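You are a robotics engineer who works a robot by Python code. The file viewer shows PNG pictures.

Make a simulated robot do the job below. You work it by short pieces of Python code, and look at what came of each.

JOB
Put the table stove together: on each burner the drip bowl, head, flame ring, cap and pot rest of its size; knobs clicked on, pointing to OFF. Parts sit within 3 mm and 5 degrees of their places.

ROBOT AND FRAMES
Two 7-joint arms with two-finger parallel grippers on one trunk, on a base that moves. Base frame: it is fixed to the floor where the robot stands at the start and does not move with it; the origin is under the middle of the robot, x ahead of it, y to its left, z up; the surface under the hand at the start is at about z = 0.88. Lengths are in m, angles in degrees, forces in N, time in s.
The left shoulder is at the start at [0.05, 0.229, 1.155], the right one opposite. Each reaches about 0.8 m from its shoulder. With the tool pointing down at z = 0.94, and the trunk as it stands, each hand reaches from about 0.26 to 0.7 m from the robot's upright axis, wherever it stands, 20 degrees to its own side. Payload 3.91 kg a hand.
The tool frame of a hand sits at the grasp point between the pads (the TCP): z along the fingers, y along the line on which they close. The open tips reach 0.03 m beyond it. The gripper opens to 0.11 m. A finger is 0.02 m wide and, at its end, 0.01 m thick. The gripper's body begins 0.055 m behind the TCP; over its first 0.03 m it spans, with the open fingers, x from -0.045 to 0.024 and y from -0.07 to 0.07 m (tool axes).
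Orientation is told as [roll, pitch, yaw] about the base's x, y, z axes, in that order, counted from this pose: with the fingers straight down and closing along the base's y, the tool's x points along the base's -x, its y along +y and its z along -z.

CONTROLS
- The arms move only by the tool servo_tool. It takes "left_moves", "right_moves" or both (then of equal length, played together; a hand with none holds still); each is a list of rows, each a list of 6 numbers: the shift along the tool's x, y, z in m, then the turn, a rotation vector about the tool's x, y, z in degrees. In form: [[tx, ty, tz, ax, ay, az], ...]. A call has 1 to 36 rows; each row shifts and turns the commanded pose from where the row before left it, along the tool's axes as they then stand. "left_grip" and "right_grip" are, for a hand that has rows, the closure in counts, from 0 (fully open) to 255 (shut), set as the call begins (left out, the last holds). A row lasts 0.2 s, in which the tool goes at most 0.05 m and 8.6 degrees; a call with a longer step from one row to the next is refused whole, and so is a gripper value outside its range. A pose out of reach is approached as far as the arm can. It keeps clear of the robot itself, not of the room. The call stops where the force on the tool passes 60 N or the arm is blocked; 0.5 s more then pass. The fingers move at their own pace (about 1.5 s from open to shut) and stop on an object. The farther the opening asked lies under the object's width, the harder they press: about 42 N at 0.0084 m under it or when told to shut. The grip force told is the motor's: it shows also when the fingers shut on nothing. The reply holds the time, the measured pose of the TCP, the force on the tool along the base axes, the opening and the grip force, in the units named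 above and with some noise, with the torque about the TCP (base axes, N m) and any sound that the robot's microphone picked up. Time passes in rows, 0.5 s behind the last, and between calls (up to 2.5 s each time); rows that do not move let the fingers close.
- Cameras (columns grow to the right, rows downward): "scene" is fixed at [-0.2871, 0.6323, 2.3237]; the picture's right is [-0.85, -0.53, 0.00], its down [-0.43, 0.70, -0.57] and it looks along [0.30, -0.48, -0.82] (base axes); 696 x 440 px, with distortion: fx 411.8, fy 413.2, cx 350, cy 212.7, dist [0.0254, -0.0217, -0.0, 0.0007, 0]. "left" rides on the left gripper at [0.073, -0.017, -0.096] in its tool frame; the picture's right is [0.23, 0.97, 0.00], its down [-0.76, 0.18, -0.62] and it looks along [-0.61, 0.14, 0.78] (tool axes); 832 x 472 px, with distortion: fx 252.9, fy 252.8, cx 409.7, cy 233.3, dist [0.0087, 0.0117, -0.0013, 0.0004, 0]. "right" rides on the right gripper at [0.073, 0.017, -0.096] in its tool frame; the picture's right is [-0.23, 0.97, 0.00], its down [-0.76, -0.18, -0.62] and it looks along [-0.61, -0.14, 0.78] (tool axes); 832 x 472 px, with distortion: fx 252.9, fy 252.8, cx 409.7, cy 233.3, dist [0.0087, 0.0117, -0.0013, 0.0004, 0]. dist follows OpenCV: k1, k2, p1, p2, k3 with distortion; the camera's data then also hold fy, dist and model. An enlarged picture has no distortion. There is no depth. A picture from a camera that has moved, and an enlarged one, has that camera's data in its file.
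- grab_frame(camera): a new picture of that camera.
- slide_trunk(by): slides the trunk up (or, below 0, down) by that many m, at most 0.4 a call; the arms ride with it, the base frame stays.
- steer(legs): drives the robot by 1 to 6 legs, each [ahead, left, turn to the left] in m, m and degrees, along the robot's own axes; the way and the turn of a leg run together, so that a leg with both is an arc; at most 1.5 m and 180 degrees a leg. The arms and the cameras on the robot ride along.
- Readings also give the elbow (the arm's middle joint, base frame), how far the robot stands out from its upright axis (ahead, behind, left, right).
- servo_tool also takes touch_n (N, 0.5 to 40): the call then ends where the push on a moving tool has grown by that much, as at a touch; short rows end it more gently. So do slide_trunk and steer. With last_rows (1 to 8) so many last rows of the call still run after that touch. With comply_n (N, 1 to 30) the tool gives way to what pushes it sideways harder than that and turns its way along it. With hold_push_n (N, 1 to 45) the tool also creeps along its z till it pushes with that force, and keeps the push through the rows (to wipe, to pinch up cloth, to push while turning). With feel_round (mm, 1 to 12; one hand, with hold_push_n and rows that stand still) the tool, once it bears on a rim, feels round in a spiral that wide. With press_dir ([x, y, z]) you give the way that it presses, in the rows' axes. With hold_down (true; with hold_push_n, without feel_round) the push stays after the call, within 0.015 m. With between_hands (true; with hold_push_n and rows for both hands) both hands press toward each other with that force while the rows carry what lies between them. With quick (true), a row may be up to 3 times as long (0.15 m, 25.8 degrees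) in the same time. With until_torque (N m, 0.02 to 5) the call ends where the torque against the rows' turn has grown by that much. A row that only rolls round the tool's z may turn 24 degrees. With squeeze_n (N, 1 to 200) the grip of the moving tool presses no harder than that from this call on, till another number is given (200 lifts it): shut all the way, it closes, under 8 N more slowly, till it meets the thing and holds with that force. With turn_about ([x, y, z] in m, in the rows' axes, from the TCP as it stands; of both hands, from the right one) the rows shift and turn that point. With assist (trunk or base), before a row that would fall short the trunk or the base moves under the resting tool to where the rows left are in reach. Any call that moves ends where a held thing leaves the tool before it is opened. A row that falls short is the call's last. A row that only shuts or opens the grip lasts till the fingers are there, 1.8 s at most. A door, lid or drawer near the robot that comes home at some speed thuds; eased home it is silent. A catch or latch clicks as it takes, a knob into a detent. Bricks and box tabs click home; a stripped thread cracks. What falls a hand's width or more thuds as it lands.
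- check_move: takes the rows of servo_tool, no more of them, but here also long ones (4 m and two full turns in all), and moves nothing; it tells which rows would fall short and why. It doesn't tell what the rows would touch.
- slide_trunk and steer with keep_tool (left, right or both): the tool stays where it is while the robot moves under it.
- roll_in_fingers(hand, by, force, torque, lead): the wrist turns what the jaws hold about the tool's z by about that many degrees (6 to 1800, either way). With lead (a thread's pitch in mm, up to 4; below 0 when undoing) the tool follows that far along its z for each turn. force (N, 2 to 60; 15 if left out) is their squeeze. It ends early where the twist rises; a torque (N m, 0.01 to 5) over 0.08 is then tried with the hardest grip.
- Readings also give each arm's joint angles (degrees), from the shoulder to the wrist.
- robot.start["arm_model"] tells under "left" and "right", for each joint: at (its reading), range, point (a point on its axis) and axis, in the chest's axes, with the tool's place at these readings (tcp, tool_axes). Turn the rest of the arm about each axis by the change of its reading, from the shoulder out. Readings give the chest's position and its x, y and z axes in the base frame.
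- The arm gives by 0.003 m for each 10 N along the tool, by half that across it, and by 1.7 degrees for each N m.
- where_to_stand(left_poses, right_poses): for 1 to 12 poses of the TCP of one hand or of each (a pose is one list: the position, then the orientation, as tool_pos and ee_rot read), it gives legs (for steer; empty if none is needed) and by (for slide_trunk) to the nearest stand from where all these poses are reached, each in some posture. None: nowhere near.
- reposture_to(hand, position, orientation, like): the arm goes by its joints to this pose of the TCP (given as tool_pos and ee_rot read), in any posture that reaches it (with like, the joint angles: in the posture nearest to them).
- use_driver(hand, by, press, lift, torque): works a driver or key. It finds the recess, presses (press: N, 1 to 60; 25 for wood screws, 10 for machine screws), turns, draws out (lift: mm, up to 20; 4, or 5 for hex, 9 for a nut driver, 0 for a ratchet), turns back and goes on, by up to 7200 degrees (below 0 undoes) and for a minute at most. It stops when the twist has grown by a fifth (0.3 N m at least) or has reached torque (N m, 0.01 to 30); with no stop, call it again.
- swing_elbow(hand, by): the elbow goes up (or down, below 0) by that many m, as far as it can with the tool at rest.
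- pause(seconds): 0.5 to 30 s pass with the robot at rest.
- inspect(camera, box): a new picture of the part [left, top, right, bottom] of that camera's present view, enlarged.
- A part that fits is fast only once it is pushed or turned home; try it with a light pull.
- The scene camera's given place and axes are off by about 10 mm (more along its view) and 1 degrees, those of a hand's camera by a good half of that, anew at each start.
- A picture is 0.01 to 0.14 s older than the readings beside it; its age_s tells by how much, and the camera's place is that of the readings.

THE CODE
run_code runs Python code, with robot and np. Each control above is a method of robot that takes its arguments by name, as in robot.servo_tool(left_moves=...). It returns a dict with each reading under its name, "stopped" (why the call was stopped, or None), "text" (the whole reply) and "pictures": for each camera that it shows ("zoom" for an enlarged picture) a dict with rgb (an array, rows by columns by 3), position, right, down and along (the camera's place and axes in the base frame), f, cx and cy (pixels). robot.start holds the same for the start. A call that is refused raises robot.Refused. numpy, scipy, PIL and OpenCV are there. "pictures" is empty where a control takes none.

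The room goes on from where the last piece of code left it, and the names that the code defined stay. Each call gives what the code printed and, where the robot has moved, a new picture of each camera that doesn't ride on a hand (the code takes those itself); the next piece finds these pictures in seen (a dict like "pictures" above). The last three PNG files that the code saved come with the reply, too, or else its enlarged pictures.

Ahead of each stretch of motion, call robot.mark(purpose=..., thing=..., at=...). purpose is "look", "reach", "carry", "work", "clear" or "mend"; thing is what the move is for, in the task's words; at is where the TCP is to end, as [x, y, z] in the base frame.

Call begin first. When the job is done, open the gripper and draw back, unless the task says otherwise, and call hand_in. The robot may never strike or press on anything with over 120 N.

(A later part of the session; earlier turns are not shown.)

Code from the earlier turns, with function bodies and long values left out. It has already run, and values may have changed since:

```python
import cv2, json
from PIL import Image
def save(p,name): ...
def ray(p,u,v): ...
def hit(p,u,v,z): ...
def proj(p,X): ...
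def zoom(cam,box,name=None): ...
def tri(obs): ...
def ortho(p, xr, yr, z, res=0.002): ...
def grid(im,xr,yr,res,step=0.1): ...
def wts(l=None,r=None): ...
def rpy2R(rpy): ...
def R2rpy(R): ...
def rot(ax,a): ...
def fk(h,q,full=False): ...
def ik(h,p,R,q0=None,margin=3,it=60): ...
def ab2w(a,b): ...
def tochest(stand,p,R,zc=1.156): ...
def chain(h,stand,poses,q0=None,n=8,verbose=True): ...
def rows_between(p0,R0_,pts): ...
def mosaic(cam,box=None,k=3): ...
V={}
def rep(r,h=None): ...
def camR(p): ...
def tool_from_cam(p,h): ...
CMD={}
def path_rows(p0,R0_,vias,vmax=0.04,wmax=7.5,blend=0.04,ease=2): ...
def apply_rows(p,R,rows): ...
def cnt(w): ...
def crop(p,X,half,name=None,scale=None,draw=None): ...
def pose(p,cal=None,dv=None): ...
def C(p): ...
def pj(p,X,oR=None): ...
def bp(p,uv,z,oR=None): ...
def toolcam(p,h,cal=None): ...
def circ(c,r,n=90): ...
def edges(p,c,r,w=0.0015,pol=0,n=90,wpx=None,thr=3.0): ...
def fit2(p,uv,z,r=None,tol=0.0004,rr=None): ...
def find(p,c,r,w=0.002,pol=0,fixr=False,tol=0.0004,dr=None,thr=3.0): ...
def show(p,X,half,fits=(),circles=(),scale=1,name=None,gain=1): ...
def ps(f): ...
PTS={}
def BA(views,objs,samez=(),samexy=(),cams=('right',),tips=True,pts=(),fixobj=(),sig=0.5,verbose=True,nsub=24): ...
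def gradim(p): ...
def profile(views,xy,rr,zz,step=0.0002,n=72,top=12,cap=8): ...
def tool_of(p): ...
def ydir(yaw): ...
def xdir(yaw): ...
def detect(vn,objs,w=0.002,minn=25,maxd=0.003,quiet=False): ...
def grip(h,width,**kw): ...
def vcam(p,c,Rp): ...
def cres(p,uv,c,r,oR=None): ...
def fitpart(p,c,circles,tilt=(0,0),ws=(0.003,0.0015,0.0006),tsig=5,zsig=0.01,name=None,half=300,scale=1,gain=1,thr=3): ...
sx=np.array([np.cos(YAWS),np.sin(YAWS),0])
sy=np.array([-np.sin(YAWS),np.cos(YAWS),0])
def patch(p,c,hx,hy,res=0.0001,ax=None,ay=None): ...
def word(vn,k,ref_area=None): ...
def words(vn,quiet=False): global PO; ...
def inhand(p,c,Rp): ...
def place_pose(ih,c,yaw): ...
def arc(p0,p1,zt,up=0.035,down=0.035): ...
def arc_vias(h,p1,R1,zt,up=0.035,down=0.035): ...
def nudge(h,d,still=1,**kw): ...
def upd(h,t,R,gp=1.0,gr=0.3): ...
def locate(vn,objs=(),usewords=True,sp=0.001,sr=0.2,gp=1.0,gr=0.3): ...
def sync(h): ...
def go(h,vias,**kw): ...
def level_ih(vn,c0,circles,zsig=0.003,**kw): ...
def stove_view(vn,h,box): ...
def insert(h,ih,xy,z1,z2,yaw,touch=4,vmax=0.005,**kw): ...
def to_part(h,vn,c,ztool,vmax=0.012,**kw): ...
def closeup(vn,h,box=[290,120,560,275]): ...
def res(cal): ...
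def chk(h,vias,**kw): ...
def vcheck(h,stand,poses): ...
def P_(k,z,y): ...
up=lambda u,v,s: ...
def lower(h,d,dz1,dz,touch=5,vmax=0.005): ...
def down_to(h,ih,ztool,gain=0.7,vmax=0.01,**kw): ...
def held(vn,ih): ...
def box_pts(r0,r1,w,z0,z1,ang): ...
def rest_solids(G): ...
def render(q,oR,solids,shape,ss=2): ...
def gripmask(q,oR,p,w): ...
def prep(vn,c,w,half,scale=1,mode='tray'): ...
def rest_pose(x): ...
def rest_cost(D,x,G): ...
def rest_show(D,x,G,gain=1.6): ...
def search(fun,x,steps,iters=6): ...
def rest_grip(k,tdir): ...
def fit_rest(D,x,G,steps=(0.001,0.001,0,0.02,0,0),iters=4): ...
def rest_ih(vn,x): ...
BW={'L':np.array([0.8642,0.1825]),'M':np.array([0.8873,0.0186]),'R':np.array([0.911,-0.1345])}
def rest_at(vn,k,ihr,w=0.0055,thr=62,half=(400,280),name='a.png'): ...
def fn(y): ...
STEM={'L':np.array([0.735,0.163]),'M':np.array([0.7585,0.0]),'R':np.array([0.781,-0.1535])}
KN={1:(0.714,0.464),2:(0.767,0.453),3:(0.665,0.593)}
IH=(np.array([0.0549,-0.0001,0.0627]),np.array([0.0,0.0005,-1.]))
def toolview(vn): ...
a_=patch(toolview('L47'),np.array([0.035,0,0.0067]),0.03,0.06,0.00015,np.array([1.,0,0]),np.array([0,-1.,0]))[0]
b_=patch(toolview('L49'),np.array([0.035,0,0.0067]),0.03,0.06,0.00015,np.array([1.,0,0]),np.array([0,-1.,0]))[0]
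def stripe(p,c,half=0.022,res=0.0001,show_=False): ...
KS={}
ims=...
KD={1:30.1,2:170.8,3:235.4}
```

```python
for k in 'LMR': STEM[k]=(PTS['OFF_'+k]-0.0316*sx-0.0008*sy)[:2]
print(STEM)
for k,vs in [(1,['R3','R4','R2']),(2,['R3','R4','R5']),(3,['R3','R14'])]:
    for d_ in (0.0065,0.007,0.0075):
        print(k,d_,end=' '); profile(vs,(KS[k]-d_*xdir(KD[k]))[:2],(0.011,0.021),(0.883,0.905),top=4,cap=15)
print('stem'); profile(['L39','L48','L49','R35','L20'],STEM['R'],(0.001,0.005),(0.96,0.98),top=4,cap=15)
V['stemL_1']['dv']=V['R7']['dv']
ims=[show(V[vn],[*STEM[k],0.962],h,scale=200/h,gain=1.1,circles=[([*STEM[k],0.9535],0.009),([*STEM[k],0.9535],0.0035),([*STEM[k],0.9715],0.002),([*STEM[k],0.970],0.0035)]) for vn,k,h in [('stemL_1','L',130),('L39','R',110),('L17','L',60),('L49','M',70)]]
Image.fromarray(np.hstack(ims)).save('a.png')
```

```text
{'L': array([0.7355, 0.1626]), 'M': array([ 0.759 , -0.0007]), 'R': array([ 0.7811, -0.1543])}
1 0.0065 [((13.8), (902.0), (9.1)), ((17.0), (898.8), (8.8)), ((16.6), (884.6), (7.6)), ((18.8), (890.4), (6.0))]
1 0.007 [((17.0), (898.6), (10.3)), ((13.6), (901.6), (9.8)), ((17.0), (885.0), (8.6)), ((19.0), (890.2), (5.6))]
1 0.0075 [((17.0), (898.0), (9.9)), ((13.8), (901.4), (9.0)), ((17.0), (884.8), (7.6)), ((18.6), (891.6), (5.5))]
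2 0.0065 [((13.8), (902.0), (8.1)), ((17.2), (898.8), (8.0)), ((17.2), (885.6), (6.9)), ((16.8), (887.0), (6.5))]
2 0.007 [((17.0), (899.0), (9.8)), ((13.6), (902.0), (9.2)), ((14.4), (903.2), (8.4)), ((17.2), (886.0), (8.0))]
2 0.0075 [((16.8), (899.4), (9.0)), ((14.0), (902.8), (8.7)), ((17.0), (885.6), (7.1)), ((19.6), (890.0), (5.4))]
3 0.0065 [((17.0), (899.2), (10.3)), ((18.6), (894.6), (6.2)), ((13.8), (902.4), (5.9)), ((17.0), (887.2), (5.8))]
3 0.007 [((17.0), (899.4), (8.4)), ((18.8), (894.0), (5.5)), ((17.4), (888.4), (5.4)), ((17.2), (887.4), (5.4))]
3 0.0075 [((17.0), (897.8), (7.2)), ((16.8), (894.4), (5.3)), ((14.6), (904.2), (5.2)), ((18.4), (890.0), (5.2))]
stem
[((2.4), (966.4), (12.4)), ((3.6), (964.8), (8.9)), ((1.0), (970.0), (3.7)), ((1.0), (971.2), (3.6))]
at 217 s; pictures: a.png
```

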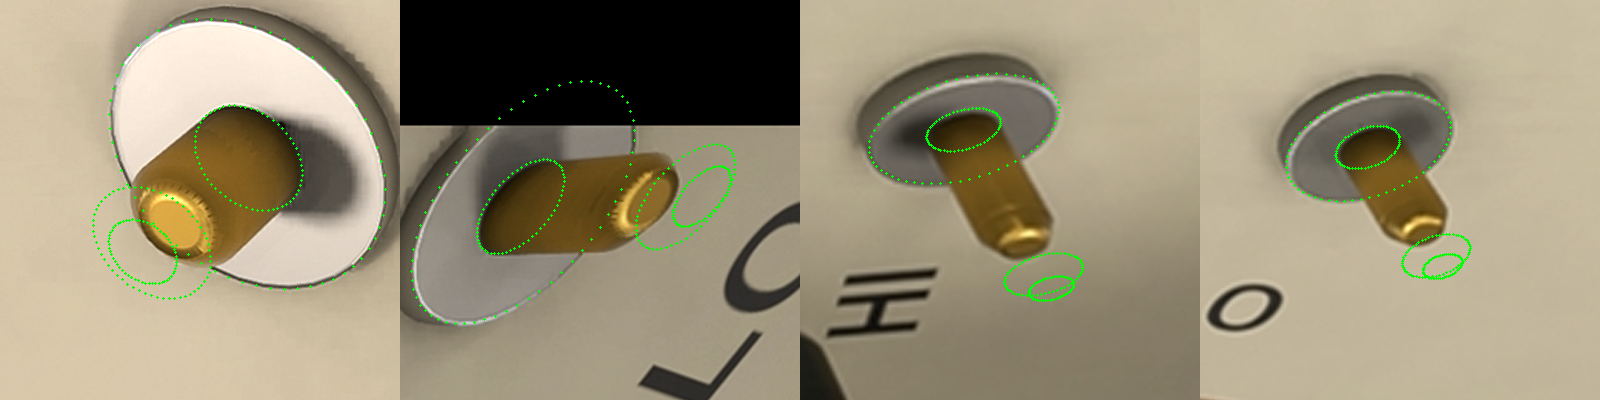

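```python
KC={k:(KS[k]-0.007*xdir(KD[k])) for k in KS}
for k in KC: KC[k][2]=0.9146
print(KC)
robot.mark(purpose='clear',thing='large pot rest',at=(CMD['left'][0]+[0,0,0.04]).tolist())
r=grip('left',0.026)
g=KC[1].copy(); g[2]=0.932; Rg=rpy2R([0,0,KD[1]+180])
robot.mark(purpose='reach',thing='knob',at=g.tolist())
p0,R0_=CMD['left']
r=go('left',[(p0+[0,0,0.042],R0_),(p0+[-0.02,0.06,0.045],[0,0,193]),(g+[0.012,-0.04,0.095],Rg),(g+[0,0,0.055],Rg),(g+[0,0,0.022],Rg)],vmax=0.035,blend=0.015,ease=3)
def knob_fit(vn,c,z=None,sign=1):
    """centre of the knob's top and pointer direction from the stripe; sign of the direction from c's guess"""
    s_=stripe(V[vn],c[0]+0.007*xdir(c[1]),half=0.012,res=0.00007)
    if s_ is None: return None
    a=s_[1]+180*round((c[1]-s_[1])/180); print('stripe len %.4f wid %.4f dir %.1f'%(s_[2],s_[3],a))
    return s_[0]-0.007*xdir(a),a
KNOB=[(0.017,-0.0156,0),(0.0137,-0.0126,0)]
tp,tR=closeup('L51','left',[290,110,520,255]); kc=knob_fit('L51',(KC[1],KD[1])); print(kc,tR.T@(kc[0]-tp))
c,Rp=fitpart(V['L51'],kc[0],KNOB,tsig=0.02,zsig=0.001,ws=(0.001,0.0005),name='a.png',half=(220,170),scale=1.5,gain=1.8,thr=1.5); print(inhand(V['L51'],c,Rp))
```

```text
{1: array([0.7103, 0.4626, 0.9146]), 2: array([0.7642, 0.4497, 0.9146]), 3: array([0.6637, 0.5937, 0.9146])}
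left pos [0.8109, 0.1752, 1.0184] rot [0.2, 0.1, -171.8] F [1.1, -1.3, 0.1] T [0.01, 0.0, 0.0] w 0.0255 gf 0.1 q [102.9, 93.5, -91.8, 69.4, -94.6, 99.9, 41.0]
{'stopped': None, 'time_s': 218.2, "left joints allow a turn about the tool's z of": [210.0, -130.0], 'robot x, y, heading': [0.0703, 0.0732, -57.3], 'chest position': [0.0694, 0.0688, 1.1571], 'stops so far': 1}
left pos [0.7087, 0.4632, 0.9534] rot [-0.2, 0.1, -150.0] F [0.3, 0.0, -0.4] T [-0.03, -0.01, 0.02] w 0.0255 gf 0.0 q [93.2, 127.9, -92.6, 69.7, -92.0, 89.3, 29.2]
{'stopped': None, 'time_s': 221.6, "left joints allow a turn about the tool's z of": [200.0, -140.0], 'robot x, y, heading': [0.0703, 0.0732, -57.3], 'chest position': [0.0672, 0.0696, 1.1582], 'stops so far': 1}
rows 15 cmd [0.7103 0.4626 0.954 ] [   0.     0.  -149.9] cam-tcp [0.7093 0.4614 0.9539] [  -0.25    0.02 -149.98]
stripe len 0.0119 wid 0.0030 dir 29.7
(array([0.7105, 0.4619, 0.9146]), np.float64(29.71795366045899)) [0.0013 0.0003 0.0393]
part c [0.7102 0.4616 0.914 ] tilt [ 0. -0.] inl [(71, 75, 0.09), (62, 72, -0.08)]
(array([0.0009, 0.0004, 0.0399]), array([ 0.0003, -0.0043, -1.    ]))
at 222 s; pictures: scene, a.png
```

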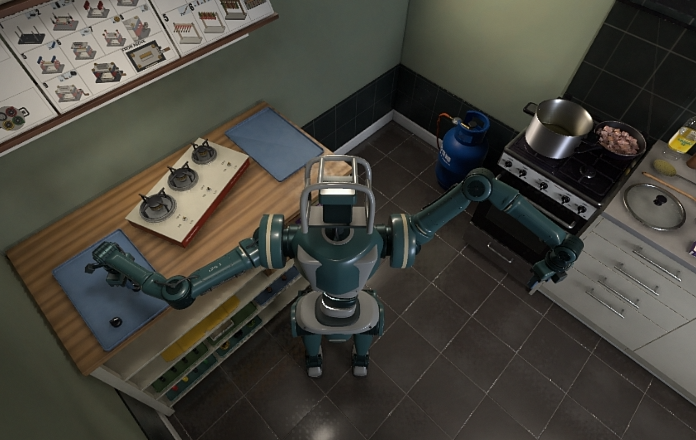

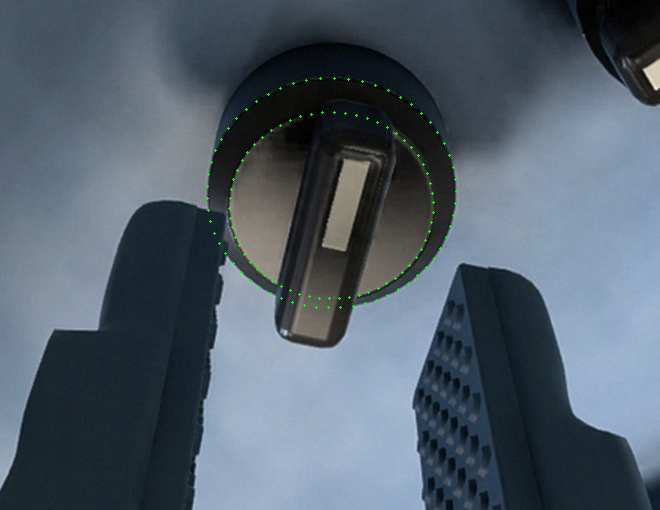

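```python
upd('left',tp,tR,gp=0.5)
r=down_to('left',(np.array([0.001,0.0003,0.0396]),None),0.0172,vmax=0.008,touch_n=6)
KB=[290,125,520,270]
tp,tR=closeup('L52','left',KB); c,Rp=fitpart(V['L52'],c,KNOB,tsig=0.02,zsig=0.001,ws=(0.0015,0.0005),thr=1.5); ih=inhand(V['L52'],c,Rp); kc=knob_fit('L52',(c,KD[1])); print(ih,tR.T@(kc[0]-tp))
assert abs(ih[0][1])<0.002 and abs(ih[0][0])<0.002 and 0.0155<ih[0][2]<0.02
r=grip('left',0)
tp,tR=closeup('L53','left',KB); c,Rp=fitpart(V['L53'],tp+tR@(ih[0]*[1,0,1]),KNOB,tsig=0.02,zsig=0.0005,ws=(0.001,0.0005),name='a.png',half=(220,170),scale=1.5,gain=1.8,thr=1.5); IH=inhand(V['L53'],c,Rp); print(IH)
```

```text
left pos [0.7082, 0.4622, 0.9322] rot [-0.2, 0.2, -150.0] F [0.3, 0.0, 0.1] T [0.01, 0.01, 0.0] w 0.0255 gf 0.0 q [96.1, 127.9, -96.4, 69.3, -93.1, 87.2, 29.1]
{'stopped': None, 'time_s': 223.0, "left joints allow a turn about the tool's z of": [200.0, -140.0], 'robot x, y, heading': [0.0703, 0.0732, -57.3], 'chest position': [0.0672, 0.0696, 1.1577], 'stops so far': 1}
rows 4 cmd [0.7105 0.4622 0.9316] [  -0.07    0.01 -149.92] cam-tcp [0.7095 0.4621 0.9316] [  -0.22    0.09 -149.95]
part c [0.7104 0.4623 0.914 ] tilt [-0. -0.] inl [(50, 62, 0.22), (26, 55, -0.2)]
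stripe len 0.0119 wid 0.0028 dir 29.7
(array([0.0008, 0.0004, 0.0176]), array([ 0.0016, -0.0039, -1.    ])) [0.0009 0.0003 0.0176]
left pos [0.7082, 0.462, 0.9322] rot [-0.2, 0.2, -150.0] F [-0.7, 0.0, 0.4] T [-0.01, -0.02, 0.0] w 0.0085 gf 41.3 q [96.1, 127.9, -96.4, 69.3, -93.1, 87.2, 29.1]
{'stopped': None, 'time_s': 224.2, "left joints allow a turn about the tool's z of": [200.0, -140.0], 'robot x, y, heading': [0.0703, 0.0732, -57.3], 'chest position': [0.0672, 0.0696, 1.1577], 'stops so far': 1}
part c [0.7102 0.4627 0.9142] tilt [-0.  0.] inl [(46, 52, -0.04), (7, 19, 0.07)]
(array([ 0.0008, -0.0002,  0.0175]), array([ 0.0017, -0.0038, -1.    ]))
at 224 s; pictures: scene, a.png
```

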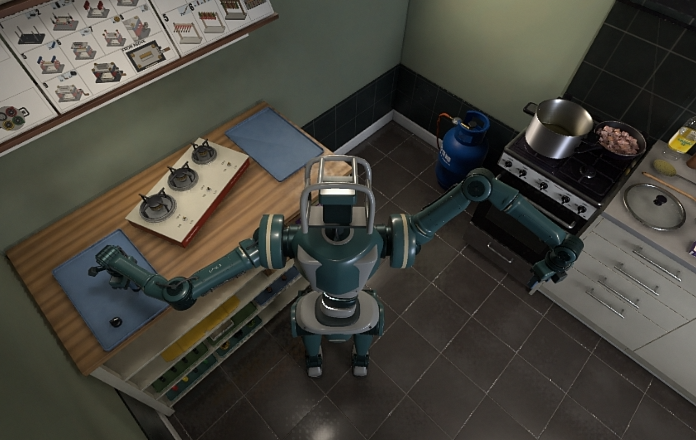

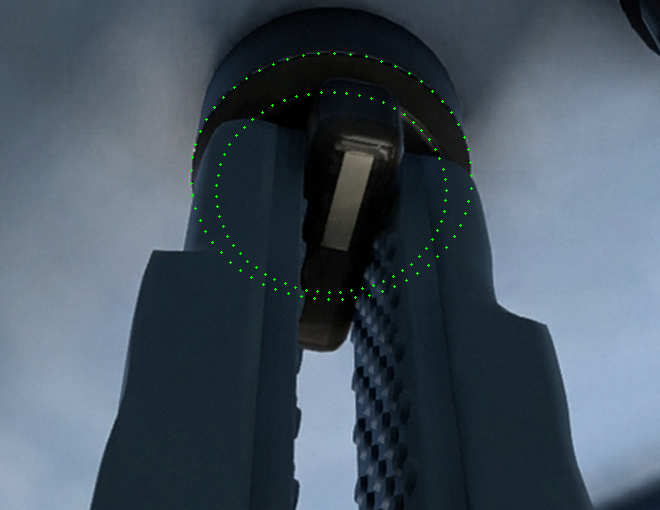

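```python
IH=(np.array([0.0008,-0.0001,0.0466]),np.array([0.0005,-0.001,-1.]))
upd('left',tp,tR,gp=0.5)
tgt,Rt=place_pose(IH,[*STEM['R'],0.976],188.2)
robot.mark(purpose='carry',thing='knob',at=(tgt-[0,0,0.0225]).tolist())
p0,R0_=CMD['left']
r=go('left',[(p0+[0,0,0.06],R0_),(p0+[0.005,-0.07,0.12],[0,0,206]),(tgt+[-0.015,0.07,0.028],Rt),(tgt+[0,0,0.02],Rt),(tgt,Rt)],vmax=0.04,blend=0.02,ease=3)
def knob_view(vn,k):
    stove_view(vn,'left',[130,0,700,300]); c=held(vn,IH); print('bottom',c,'offset mm',((c[:2]-STEM[k])*1000).round(1)); return c
c=knob_view('L54','R')
f=find(V['L54'],np.r_[STEM['R'],0.9535],0.009,0.0015,0,dr=0.0005,tol=0.0002); print('collar',ps(f))
show(V['L54'],c,(400,280),circles=[([*STEM['R'],0.9535],0.009),(c,0.017)],name='a.png',gain=1.2);
```

```text
left pos [0.7832, -0.1547, 1.0231] rot [0.1, 0.0, -171.5] F [0.7, 0.3, -0.7] T [-0.01, 0.03, 0.01] w 0.0085 gf 42.1 q [86.7, 44.5, -65.4, 41.7, -108.4, 102.8, 60.2]
{'stopped': None, 'time_s': 228.9, "left joints allow a turn about the tool's z of": [230.0, -110.0], 'robot x, y, heading': [0.0703, 0.0732, -57.3], 'chest position': [0.0678, 0.0704, 1.1574], 'stops so far': 1}
rows 21 cmd [ 0.7804 -0.1546  1.0226] [  -0.06    0.03 -171.8 ] cam-tcp [ 0.7808 -0.1557  1.0227] [   0.06   -0.11 -171.73]
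L54  LO_M [-1.6 -1. ] OFF_R [-2.1 -0.6] HI_R [-1.9 -0.4]
L54 dv [1.9 0.2 0.5] [ 0.12 -0.07  0.03] cost 2.6 n 0 3 tcp [ 0.7829 -0.1553  1.023 ] [  -0.05   -0.02 -171.7 ]
   err vs cmd mm [ 2.5 -0.7  0.4]
bottom [ 0.7836 -0.155   0.9764] offset mm [ 2.5 -0.7]
collar c [ 0.7824 -0.1536  0.9535] r 0.0089 n 18 rms 0.08
at 229 s; pictures: scene, a.png
```

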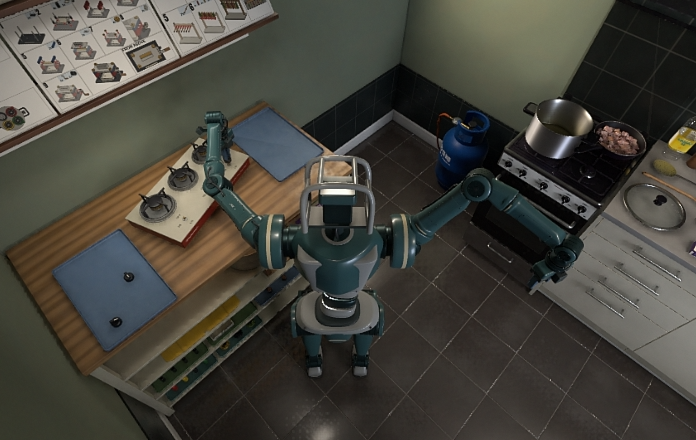

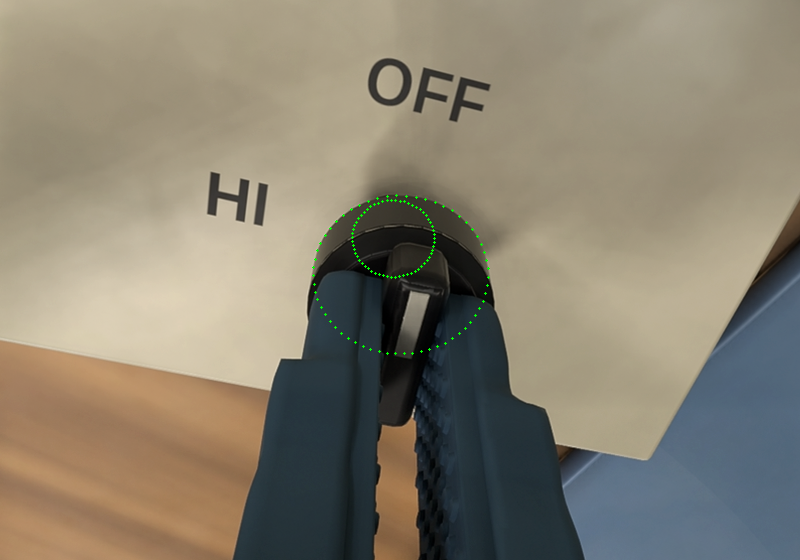

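```python
p0,Rn=CMD['left']
r=go('left',[(p0+np.r_[0.8*(STEM['R']-c[:2]),0.970-c[2]],Rn)],vmax=0.006,ease=0)
c=knob_view('L55','R')
show(V['L55'],c,(300,200),circles=[([*STEM['R'],0.9535],0.009),(c,0.017)],name='a.png',gain=1.2,scale=0.7);
```

```text
left pos [0.7806, -0.1541, 1.0174] rot [0.0, -0.1, -171.5] F [0.1, 0.2, 0.1] T [0.02, -0.01, 0.01] w 0.0085 gf 42.7 q [85.6, 45.2, -65.3, 43.4, -108.1, 102.3, 61.2]
{'stopped': None, 'time_s': 229.6, "left joints allow a turn about the tool's z of": [230.0, -110.0], 'robot x, y, heading': [0.0703, 0.0732, -57.3], 'chest position': [0.0678, 0.0703, 1.1574], 'stops so far': 1}
rows 2 cmd [ 0.7809 -0.1547  1.0166] [  -0.06    0.01 -171.77] cam-tcp [ 0.7792 -0.1542  1.0164] [  -0.08   -0.09 -171.7 ]
L55  LO_M [-1.8  0.7] OFF_R [-1.9  0.6] HI_R [-1.7  0.7]
L55 dv [ 1.6 -0.5  0.3] [-0.03 -0.1   0.03] cost 1.8 n 0 3 tcp [ 0.7809 -0.1548  1.0166] [  -0.03   -0.   -171.67]
   err vs cmd mm [ 0.  -0.1 -0. ]
bottom [ 0.7817 -0.1545  0.97  ] offset mm [ 0.5 -0.3]
at 230 s; pictures: scene, a.png
```

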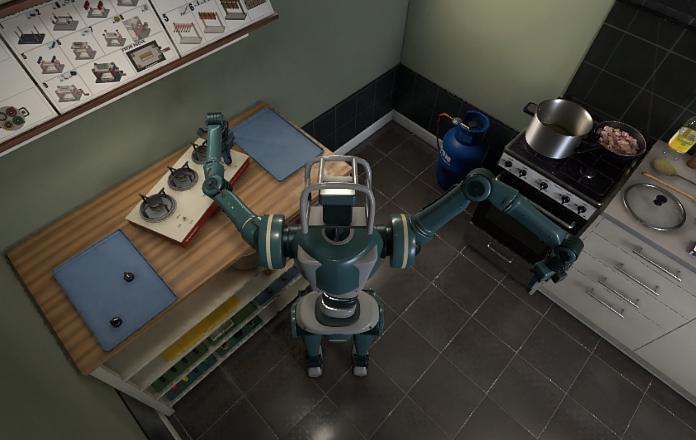

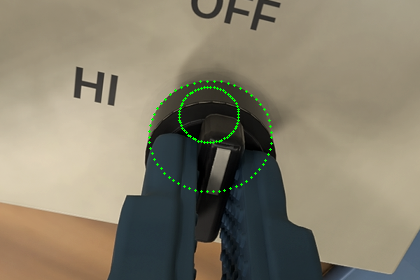

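```python
r=lower('left',[-0.0002,0.0001],0.002,0.970-0.9535+0.007,touch=22,vmax=0.004)
print([l for l in r['text'].split('\n') if not l.startswith(('left','right','chest','trunk','robot x','stands'))])
c=knob_view('L56','R')
tp,tR=tool_of(V['L56']); c2,Rp=fitpart(V['L56'],c+[0,0,0.0291],KNOB[:1],tsig=0.02,zsig=0.001,ws=(0.001,0.0005),thr=1.5); print(inhand(V['L56'],c2,Rp))
show(V['L56'],c,(300,200),circles=[(c,0.017)],name='a.png',gain=1.2);
```

```text
left pos [0.7804, -0.1537, 1.0012] rot [0.1, 0.1, -171.5] F [0.4, 3.8, 12.7] T [0.1, 0.02, -0.02] w 0.0085 gf 42.2 q [83.7, 45.5, -65.3, 43.8, -107.9, 100.5, 61.4]
{'stopped': None, 'time_s': 231.2, "left joints allow a turn about the tool's z of": [230.0, -110.0], 'robot x, y, heading': [0.0703, 0.0733, -57.3], 'chest position': [0.0665, 0.07, 1.1582], 'heard': 'snap', 'stops so far': 1}
rows 7 cmd [ 0.7807 -0.1547  0.9931] [  -0.05    0.01 -171.74] cam-tcp [ 0.7795 -0.1545  1.0018] [   0.09    0.08 -171.63]
['time_s: 231.2', 'heard: snap', 'stops so far: 1']
L56  OFF_R [-1.2 -0.2] HI_R [-1.1 -0.1]
L56 dv [ 1.   0.1 -0. ] [ 0.03 -0.06  0.08] cost 0.7 n 0 2 tcp [ 0.7806 -0.1544  1.0017] [   0.07    0.14 -171.54]
   err vs cmd mm [-0.1  0.3  8.7]
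bottom [ 0.7815 -0.1542  0.9551] offset mm [0.4 0. ]
part c [ 0.7814 -0.1542  0.9839] tilt [ 0. -0.] inl [(47, 50, 0.11)]
(array([ 0.0007, -0.0001,  0.0178]), array([ 0.0025,  0.0012, -1.    ]))
at 231 s; pictures: scene, a.png
```

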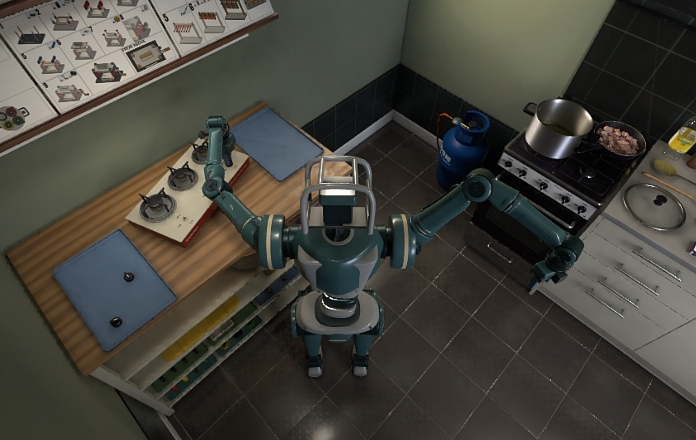

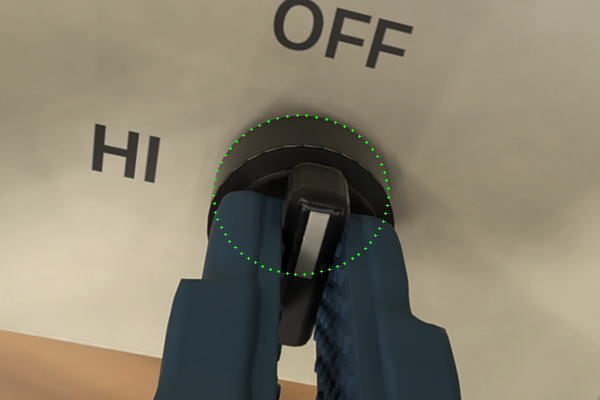

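```python
def pull(h,dz):
    p,R=CMD[h]; d=R.T@[0,0,1.]; rows=[[*map(float,d*s),0.,0.,0.] for s in (dz*0.45,dz*0.35,dz*0.2)]+[[0.]*6]*2
    r=robot.servo_tool(**{h+'_moves':rows}); rep(r,h); return r
r=pull('left',0.0085+0.003)
c=knob_view('L57','R')
tp,tR=tool_of(V['L57']); c2,Rp=fitpart(V['L57'],c+[0,0,0.0291],KNOB[:1],tsig=0.02,zsig=0.001,ws=(0.001,0.0005),thr=1.5); print(inhand(V['L57'],c2,Rp)); print(knob_fit('L57',(c2,8.2)))
show(V['L57'],c,(300,200),circles=[(c,0.017)],name='a.png',gain=1.2,scale=0.7);
```

```text
left pos [0.7805, -0.1538, 1.0012] rot [0.0, 0.0, -171.5] F [-3.8, 1.7, -4.8] T [-0.06, -0.14, -0.01] w 0.0085 gf 42.3 q [83.8, 45.7, -65.3, 44.3, -107.7, 100.8, 61.6]
{'stopped': None, 'time_s': 232.3, "left joints allow a turn about the tool's z of": [230.0, -110.0], 'robot x, y, heading': [0.0703, 0.0732, -57.3], 'chest position': [0.0688, 0.0702, 1.1581], 'stops so far': 1}
L57  OFF_R [-0.5 -0.4] HI_R [-0.1 -0.6]
L57 dv [0.7 0.4 0.9] [0.07 0.   0.05] cost 1.1 n 0 2 tcp [ 0.7806 -0.1546  1.0014] [  -0.16   -0.03 -171.63]
   err vs cmd mm [ 0.  -0.2 -0.3]
bottom [ 0.7814 -0.1542  0.9548] offset mm [0.2 0.1]
part c [ 0.7813 -0.1543  0.9835] tilt [ 0. -0.] inl [(47, 51, 0.1)]
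(array([ 0.0007, -0.0001,  0.0179]), array([-0.0005, -0.0028, -1.    ]))
None
at 232 s; pictures: scene, a.png
```

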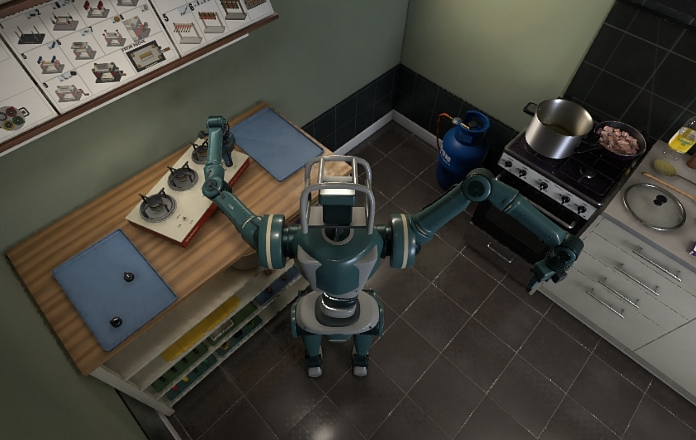

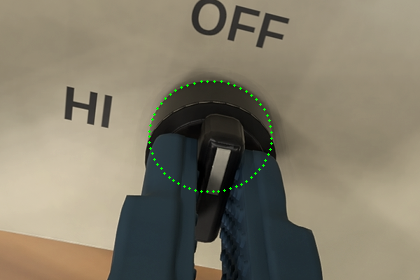

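```python
robot.mark(purpose='clear',thing='knob',at=(CMD['left'][0]+[0,0,0.03]).tolist())
r=grip('left',0.026)
stove_view('L58','left',[130,0,700,300]); print('knob R',knob_fit('L58',(np.r_[STEM['R'],0.9836],8.2)),STEM['R'])
g=KC[2].copy(); g[2]=0.932; Rg=rpy2R([0,0,KD[2]])
robot.mark(purpose='reach',thing='knob',at=g.tolist())
p0,R0_=CMD['left']
r=go('left',[(p0+[0,0,0.028],R0_),(p0+[-0.025,0.06,0.04],[0,0,186]),(g+[-0.01,-0.07,0.10],[0,0,173]),(g+[0,0,0.055],Rg),(g+[0,0,0.022],Rg)],vmax=0.04,blend=0.015,ease=3)
tp,tR=closeup('L59','left',[290,110,520,255]); kc=knob_fit('L59',(KC[2],KD[2])); print(kc,tR.T@(kc[0]-tp))
c,Rp=fitpart(V['L59'],kc[0],KNOB,tsig=0.02,zsig=0.001,ws=(0.001,0.0005),name='a.png',half=(220,170),scale=1.2,gain=1.8,thr=1.5); ih=inhand(V['L59'],c,Rp); print(ih)
```

```text
left pos [0.7804, -0.1537, 1.0012] rot [0.0, 0.0, -171.5] F [-0.1, 0.2, 0.4] T [0.01, 0.01, -0.04] w 0.0257 gf 0.0 q [83.7, 45.7, -65.3, 44.4, -107.7, 100.8, 61.7]
{'stopped': None, 'time_s': 233.3, "left joints allow a turn about the tool's z of": [230.0, -110.0], 'robot x, y, heading': [0.0703, 0.0732, -57.3], 'chest position': [0.0686, 0.0701, 1.1582], 'stops so far': 1}
L58  OFF_R [-0.5 -0.4] HI_R [-0.1 -0.6]
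L58 dv [0.7 0.4 1. ] [0.07 0.01 0.05] cost 1.2 n 0 2 tcp [ 0.7806 -0.1546  1.0015] [  -0.12   -0.   -171.63]
   err vs cmd mm [-0.   0.   0.1]
stripe len 0.0121 wid 0.0029 dir 8.6
knob R (array([ 0.7814, -0.1542,  0.9836]), np.float64(8.578157794878933)) [ 0.7811 -0.1543]
left pos [0.7621, 0.4505, 0.9574] rot [0.2, 0.2, 170.8] F [0.6, -0.5, -0.1] T [-0.02, 0.01, -0.01] w 0.0257 gf 0.0 q [80.9, 116.0, -91.7, 54.0, -80.7, 84.2, -14.5]
{'stopped': None, 'time_s': 237.8, "left joints allow a turn about the tool's z of": [150.0, -190.0], 'robot x, y, heading': [0.0703, 0.0732, -57.3], 'chest position': [0.0683, 0.0687, 1.1554], 'stops so far': 1}
rows 20 cmd [0.7642 0.4497 0.954 ] [  0.    0.  170.8] cam-tcp [0.7637 0.4515 0.9574] [  0.18   0.07 170.72]
stripe len 0.0120 wid 0.0029 dir 170.5
(array([0.7648, 0.4501, 0.9146]), np.float64(170.5416442396697)) [0.0013 0.0011 0.0428]
part c [0.7646 0.4502 0.9142] tilt [-0.  0.] inl [(79, 83, 0.15), (60, 71, -0.09)]
(array([0.0011, 0.001 , 0.0431]), array([ 0.0013,  0.0032, -1.    ]))
at 238 s; pictures: scene, a.png
```

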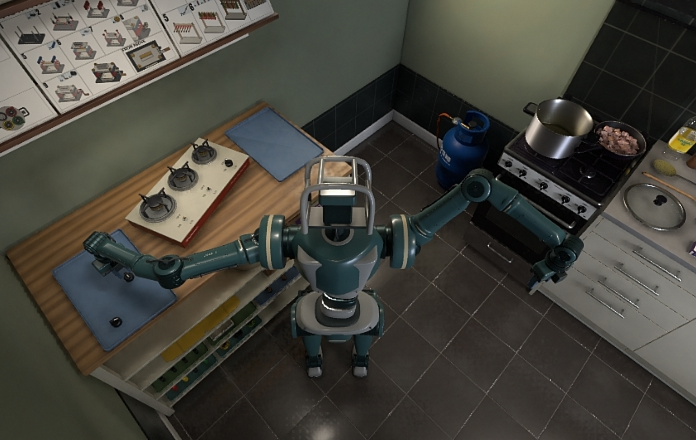

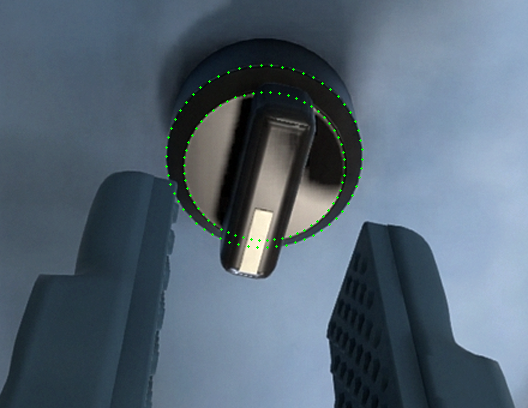

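```python
upd('left',tp,tR,gp=0.5)
r=down_to('left',(ih[0]-[0,0,0.0002],None),0.0174,vmax=0.008,touch_n=6)
tp,tR=closeup('L60','left',KB); c,Rp=fitpart(V['L60'],c,KNOB,tsig=0.02,zsig=0.001,ws=(0.0015,0.0005),thr=1.5); ih=inhand(V['L60'],c,Rp); print(ih)
assert abs(ih[0][1])<0.002 and abs(ih[0][0])<0.002 and 0.0155<ih[0][2]<0.02
r=grip('left',0)
assert r['left_gripper_force']>20 and 0.006<r['left_width']<0.011
tp,tR=closeup('L61','left',KB); c,Rp=fitpart(V['L61'],tp+tR@(ih[0]*[1,0,1]),KNOB,tsig=0.02,zsig=0.0005,ws=(0.001,0.0005),name='b.png',half=(220,170),scale=1.0,gain=1.8,thr=1.5); ih=inhand(V['L61'],c,Rp); print(ih)
IH=(ih[0]+[0,0,0.0291],np.array([0.,0,-1])); upd('left',tp,tR,gp=0.5)
tgt,Rt=place_pose(IH,[*STEM['M'],0.976],8.2)
robot.mark(purpose='carry',thing='knob',at=(tgt-[0,0,0.0215]).tolist())
p0,R0_=CMD['left']
r=go('left',[(p0+[0,0,0.03],R0_),(p0+[-0.015,-0.06,0.115],[0,0,140]),([0.738,0.22,1.05],[0,0,80]),(tgt+[-0.008,0.05,0.027],[0,0,18]),(tgt+[0,0,0.018],Rt),(tgt,Rt)],vmax=0.04,wmax=8.2,blend=0.015,ease=2)
c=knob_view('L62','M')
show(V['L62'],c,(400,280),circles=[([*STEM['M'],0.9535],0.009),(c,0.017)],name='a.png',gain=1.2,scale=0.7);
```

```text
left pos [0.7643, 0.4485, 0.9303] rot [0.2, 0.2, 170.9] F [0.2, -0.5, 0.2] T [-0.03, 0.01, -0.01] w 0.0257 gf 0.0 q [83.0, 115.1, -97.8, 53.5, -78.8, 80.4, -14.6]
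{'stopped': None, 'time_s': 239.2, "left joints allow a turn about the tool's z of": [150.0, -190.0], 'robot x, y, heading': [0.0703, 0.0732, -57.3], 'chest position': [0.0682, 0.0686, 1.1554], 'stops so far': 1}
rows 5 cmd [0.7646 0.4497 0.9302] [  0.06   0.02 170.78] cam-tcp [0.7646 0.4485 0.931 ] [  0.12   0.23 170.76]
part c [0.7647 0.4494 0.9133] tilt [-0. -0.] inl [(57, 67, 0.09), (32, 57, -0.18)]
(array([-0.0001, -0.0009,  0.0177]), array([ 0.004 ,  0.0021, -1.    ]))
left pos [0.7643, 0.4484, 0.9304] rot [0.2, 0.2, 170.8] F [-0.7, 0.2, -0.2] T [0.01, 0.02, 0.02] w 0.0086 gf 41.8 q [83.0, 115.1, -97.7, 53.5, -78.8, 80.4, -14.6]
{'stopped': None, 'time_s': 240.0, "left joints allow a turn about the tool's z of": [150.0, -190.0], 'robot x, y, heading': [0.0703, 0.0732, -57.3], 'chest position': [0.0683, 0.0687, 1.1554], 'stops so far': 1}
part c [0.7642 0.4486 0.9136] tilt [ 0. -0.] inl [(44, 50, -0.25), (11, 29, 0.56)]
(array([-0.0005, -0.0001,  0.0176]), array([ 0.004 ,  0.0019, -1.    ]))
left pos [0.7594, 0.0, 1.0229] rot [-0.1, 0.2, 8.0] F [0.3, -0.4, 0.0] T [0.0, 0.0, -0.01] w 0.0086 gf 42.0 q [76.0, 76.4, -61.8, 78.3, -96.1, 103.6, -114.3]
{'stopped': None, 'time_s': 245.0, "left joints allow a turn about the tool's z of": [50.0, -280.0], 'robot x, y, heading': [0.0703, 0.0732, -57.3], 'chest position': [0.0679, 0.0698, 1.1568], 'stops so far': 1}
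rows 23 cmd [ 0.7585 -0.0007  1.0227] [0.  0.  8.2] cam-tcp [0.7587 0.0006 1.0238] [-0.11  0.17  7.94]
L62  OFF_L [-0.2  0.6] HI_L [-0.2  0.6] LO_L [-0.2  0.7] HI_M [-0.2  0.4] LO_M [-0.2  0.4] OFF_R [-0.3  0.4] HI_R [-0.2  0.4]
L62 dv [ 0.1 -0.3 -0.1] [-0.03 -0.04 -0.  ] cost 0.5 n 0 7 tcp [0.7589 0.0003 1.0237] [-0.15  0.14  7.93]
   err vs cmd mm [0.4 0.9 1. ]
bottom [0.7593 0.0001 0.977 ] offset mm [0.3 0.8]
at 245 s; pictures: scene, b.png, a.png
```

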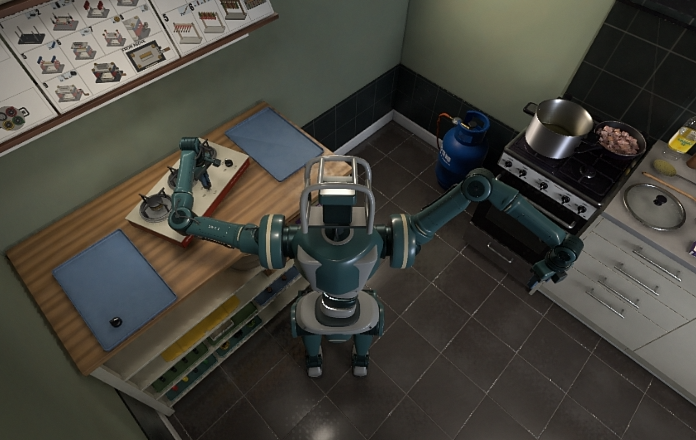

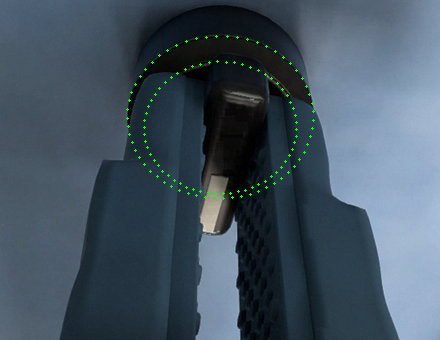

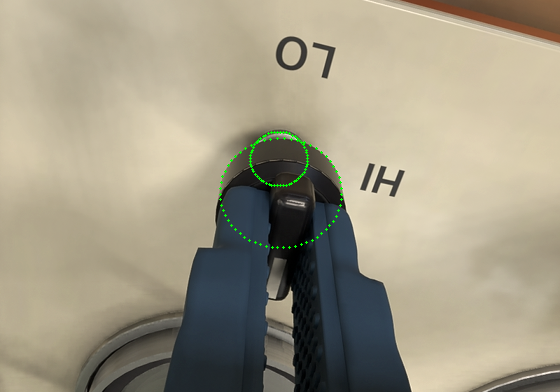

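```python
r=lower('left',0.6*(STEM['M']-c[:2]),0.003,c[2]-0.9535+0.006,touch=22,vmax=0.004)
heard=r.get('heard'); zc=CMD['left'][0][2]; stopped=r['stopped']
c=knob_view('L63','M'); defl=CMD['left'][0][2]-zc; print('heard',heard,'deflection',defl,r['left_force'])
if heard and 'snap' in str(heard) and c[2]<0.9562:
    r=pull('left',(defl if not stopped else 0)+0.0028); c=knob_view('L64','M')
show(V['L63'],c,(300,200),circles=[(c,0.017)],name='a.png',gain=1.2,scale=0.7);
```

```text
left pos [0.761, 0.0008, 0.9998] rot [-0.1, 0.1, 8.2] F [4.4, 0.6, 12.5] T [0.18, 0.12, -0.03] w 0.0086 gf 41.9 q [72.9, 76.8, -62.7, 78.7, -95.8, 99.7, -114.1]
{'stopped': None, 'time_s': 247.0, "left joints allow a turn about the tool's z of": [50.0, -280.0], 'robot x, y, heading': [0.0704, 0.0732, -57.3], 'chest position': [0.0679, 0.0692, 1.1586], 'heard': 'snap', 'stops so far': 1}
rows 9 cmd [ 0.7587 -0.0002  0.9942] [-0.04  0.04  8.12] cam-tcp [ 0.7578 -0.0013  1.0005] [-0.11  0.03  8.12]
L63  OFF_L [-1.2 -0.4] HI_M [-0.9 -0.9] LO_M [-1.  -0.9] HI_R [-0.7 -1.4]
L63 dv [ 1.   1.  -0.6] [ 0.03 -0.06 -0.07] cost 1.7 n 0 4 tcp [ 0.7589 -0.0003  1.    ] [-0.09 -0.04  8.05]
   err vs cmd mm [ 0.3 -0.1  5.9]
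bottom [ 0.7595 -0.0004  0.9534] offset mm [0.5 0.2]
heard snap deflection 0.005855413766904238 [4.4, 0.6, 12.5]
left pos [0.7611, 0.0006, 0.9998] rot [0.2, 0.1, 8.2] F [3.2, 4.3, -2.1] T [-0.01, -0.06, -0.06] w 0.0086 gf 41.9 q [73.1, 76.8, -62.6, 78.9, -95.8, 100.0, -113.9]
{'stopped': None, 'time_s': 248.1, "left joints allow a turn about the tool's z of": [50.0, -280.0], 'robot x, y, heading': [0.0703, 0.0732, -57.3], 'chest position': [0.0693, 0.07, 1.1581], 'stops so far': 1}
L64  OFF_L [-1.2 -0.2] HI_M [-1.  -0.8] LO_M [-1.1 -1. ] HI_R [-0.8 -1.3]
L64 dv [ 1.   1.2 -0.5] [-0.04 -0.07 -0.08] cost 1.7 n 0 4 tcp [ 0.759  -0.0004  1.    ] [-0.04  0.01  8.04]
   err vs cmd mm [ 0. -0.  0.]
bottom [ 0.7595 -0.0004  0.9534] offset mm [0.5 0.3]
at 248 s; pictures: scene, a.png
```

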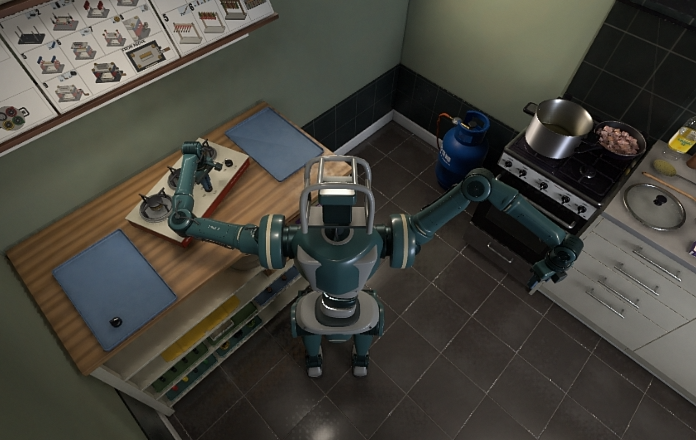

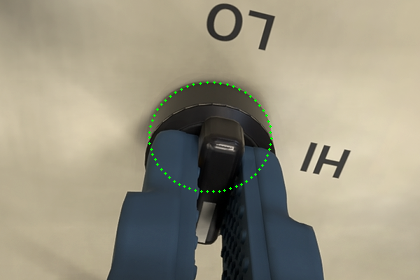

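```python
robot.mark(purpose='clear',thing='knob',at=(CMD['left'][0]+[0,0,0.03]).tolist())
r=grip('left',0.026)
stove_view('L65','left',[60,0,760,300]); print('knob M',knob_fit('L65',(np.r_[STEM['M'],0.983],8.2)),STEM['M'])
for k in 'MR': fitpart(V['L65'],np.r_[STEM[k],0.983],KNOB,tsig=0.02,zsig=0.003,ws=(0.0015,0.0005),thr=1.5)
g=KC[3].copy(); g[2]=0.932; Rg=rpy2R([0,0,KD[3]-180])
robot.mark(purpose='reach',thing='knob',at=g.tolist())
p0,R0_=CMD['left']
vias=[(p0+[0,0,0.03],R0_),(p0+[-0.02,0.06,0.042],[0,0,18]),(g+[0.01,-0.08,0.095],[0,0,53]),(g+[0,0,0.055],Rg),(g+[0,0,0.022],Rg)]
r=go('left',vias,vmax=0.04,blend=0.015,ease=3)
tp,tR=closeup('L66','left',[290,110,520,255]); kc=knob_fit('L66',(KC[3],KD[3])); print(kc,tR.T@(kc[0]-tp))
c,Rp=fitpart(V['L66'],kc[0],KNOB,tsig=0.02,zsig=0.001,ws=(0.001,0.0005),name='a.png',half=(220,170),scale=1.2,gain=1.8,thr=1.5); ih=inhand(V['L66'],c,Rp); print(ih)
```

```text
left pos [0.761, 0.0008, 0.9997] rot [0.1, 0.2, 8.1] F [0.5, -0.1, 0.9] T [0.01, 0.0, 0.01] w 0.0257 gf 0.1 q [72.9, 76.9, -62.5, 78.9, -95.7, 99.9, -114.1]
{'stopped': None, 'time_s': 249.6, "left joints allow a turn about the tool's z of": [50.0, -280.0], 'robot x, y, heading': [0.0703, 0.0732, -57.3], 'chest position': [0.0677, 0.0693, 1.1572], 'stops so far': 1}
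L65  OFF_L [-1.  -0.3] HI_L [-1.2 -0.3] LO_L [-1.2 -0.4] LO_M [-1.  -1.1] OFF_R [-0.7 -1.4] HI_R [-0.7 -1.3]
L65 dv [ 0.9  1.2 -0.5] [-0.02 -0.06 -0.06] cost 1.6 n 0 6 tcp [ 0.7589 -0.0002  1.    ] [-0.11  0.05  8.01]
   err vs cmd mm [-0.1  0.1 -0. ]
stripe len 0.0121 wid 0.0029 dir 8.0
knob M (array([ 0.7592, -0.0003,  0.983 ]), np.float64(7.97902737798924)) [ 0.759  -0.0007]
part c [ 0.7588 -0.0006  0.9845] tilt [0. 0.] inl [(39, 65, 0.34), (46, 64, -0.34)]
part c [ 0.7812 -0.1541  0.9833] tilt [-0. -0.] inl [(37, 43, 0.13), (15, 35, -0.9)]
left pos [0.6615, 0.5926, 0.956] rot [0.2, 0.1, 55.4] F [0.2, 0.1, -0.4] T [-0.01, 0.0, 0.05] w 0.0257 gf 0.0 q [89.2, 129.1, -94.7, 45.1, -85.9, 86.8, -151.5]
{'stopped': None, 'time_s': 253.9, "left joints allow a turn about the tool's z of": [20.0, -320.0], 'robot x, y, heading': [0.0703, 0.0732, -57.3], 'chest position': [0.068, 0.0695, 1.161], 'stops so far': 1}
rows 20 cmd [0.6637 0.5937 0.954 ] [ 0.   0.  55.4] cam-tcp [0.6607 0.5912 0.9548] [ 0.    0.09 55.39]
stripe len 0.0119 wid 0.0029 dir 235.1
(array([0.6636, 0.5919, 0.9146]), np.float64(235.13760795456886)) [-0.0023 -0.002   0.0402]
part c [0.6637 0.5923 0.9144] tilt [-0. -0.] inl [(35, 69, 0.98), (37, 60, -0.81)]
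(array([-0.0027, -0.0018,  0.0404]), array([ 0.0015,  0.    , -1.    ]))
at 254 s; pictures: scene, a.png
```

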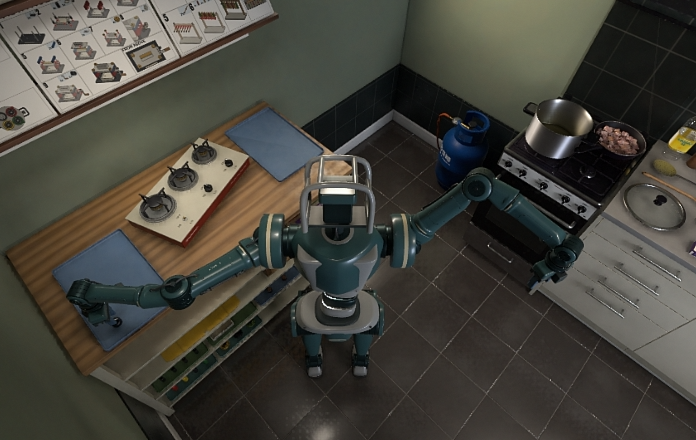

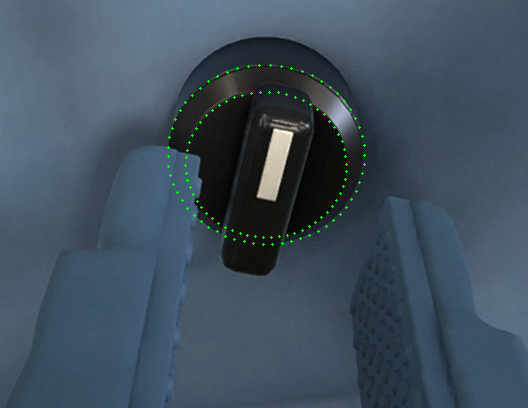

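```python
upd('left',tp,tR,gp=0.5)
r=down_to('left',(np.array([-0.0024,-0.0019,0.0405]),None),0.0175,vmax=0.008,touch_n=6)
tp,tR=closeup('L67','left',KB); c,Rp=fitpart(V['L67'],c,KNOB,tsig=0.02,zsig=0.001,ws=(0.0015,0.0005),thr=1.5); ih=inhand(V['L67'],c,Rp); kc=knob_fit('L67',(c,KD[3])); print(ih,None if kc is None else tR.T@(kc[0]-tp))
assert abs(ih[0][1])<0.002 and abs(ih[0][0])<0.002 and 0.0155<ih[0][2]<0.02
r=grip('left',0)
assert r['left_gripper_force']>20 and 0.006<r['left_width']<0.011
tp,tR=closeup('L68','left',KB); c,Rp=fitpart(V['L68'],tp+tR@(ih[0]*[1,0,1]),KNOB,tsig=0.02,zsig=0.0005,ws=(0.001,0.0005),name='b.png',half=(220,170),scale=1.0,gain=1.8,thr=1.5); ih=inhand(V['L68'],c,Rp); print(ih)
kc=knob_fit('L68',(c,KD[3])); print(None if kc is None else tR.T@(kc[0]-tp))
IH=(ih[0]+[0,0,0.0291],np.array([0.,0,-1])); upd('left',tp,tR,gp=0.5)
tgt,Rt=place_pose(IH,[*STEM['L'],0.976],188.2)
robot.mark(purpose='carry',thing='knob',at=(tgt-[0,0,0.0215]).tolist())
p0,R0_=CMD['left']
r=go('left',[(p0+[0,0,0.03],R0_),(p0+[0.012,-0.07,0.085],[0,0,80]),([0.705,0.35,1.05],[0,0,130]),(tgt+[-0.008,0.05,0.027],[0,0,179]),(tgt+[0,0,0.018],Rt),(tgt,Rt)],vmax=0.04,wmax=8.2,blend=0.015,ease=2)
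c=knob_view('L69','L')
show(V['L69'],c,(400,280),circles=[([*STEM['L'],0.9535],0.009),(c,0.017)],name='a.png',gain=1.2,scale=0.7);
```

```text
left pos [0.6635, 0.5939, 0.9329] rot [0.1, 0.1, 55.4] F [-0.2, -0.2, -0.8] T [0.02, -0.01, -0.01] w 0.0257 gf 0.0 q [92.3, 128.2, -98.4, 43.4, -86.2, 84.5, -152.1]
{'stopped': None, 'time_s': 255.4, "left joints allow a turn about the tool's z of": [20.0, -320.0], 'robot x, y, heading': [0.0703, 0.0732, -57.3], 'chest position': [0.0679, 0.0695, 1.161], 'stops so far': 1}
rows 4 cmd [0.6642 0.5931 0.9314] [ 0.    0.03 55.4 ] cam-tcp [0.6632 0.5934 0.9329] [ 0.02  0.1  55.42]
part c [0.6647 0.5956 0.9101] tilt [-0. -0.] inl [(35, 55, 0.09), (14, 29, -0.46)]
stripe len 0.0120 wid 0.0030 dir 234.5
(array([-0.0027, -0.    ,  0.0228]), array([ 0.0018,  0.0004, -1.    ])) [-0.0027  0.0002  0.0228]
Traceback (most recent call last):
  File "code125", line 5, in <module>
    assert abs(ih[0][1])<0.002 and abs(ih[0][0])<0.002 and 0.0155<ih[0][2]<0.02
           ^^^^^^^^^^^^^^^^^^^^^^^^^^^^^^^^^^^^^^^^^^^^^^^^^^^^^^^^^^^^^^^^^^^^
AssertionError
at 255 s; pictures: scene, 1085_zoom.png
```

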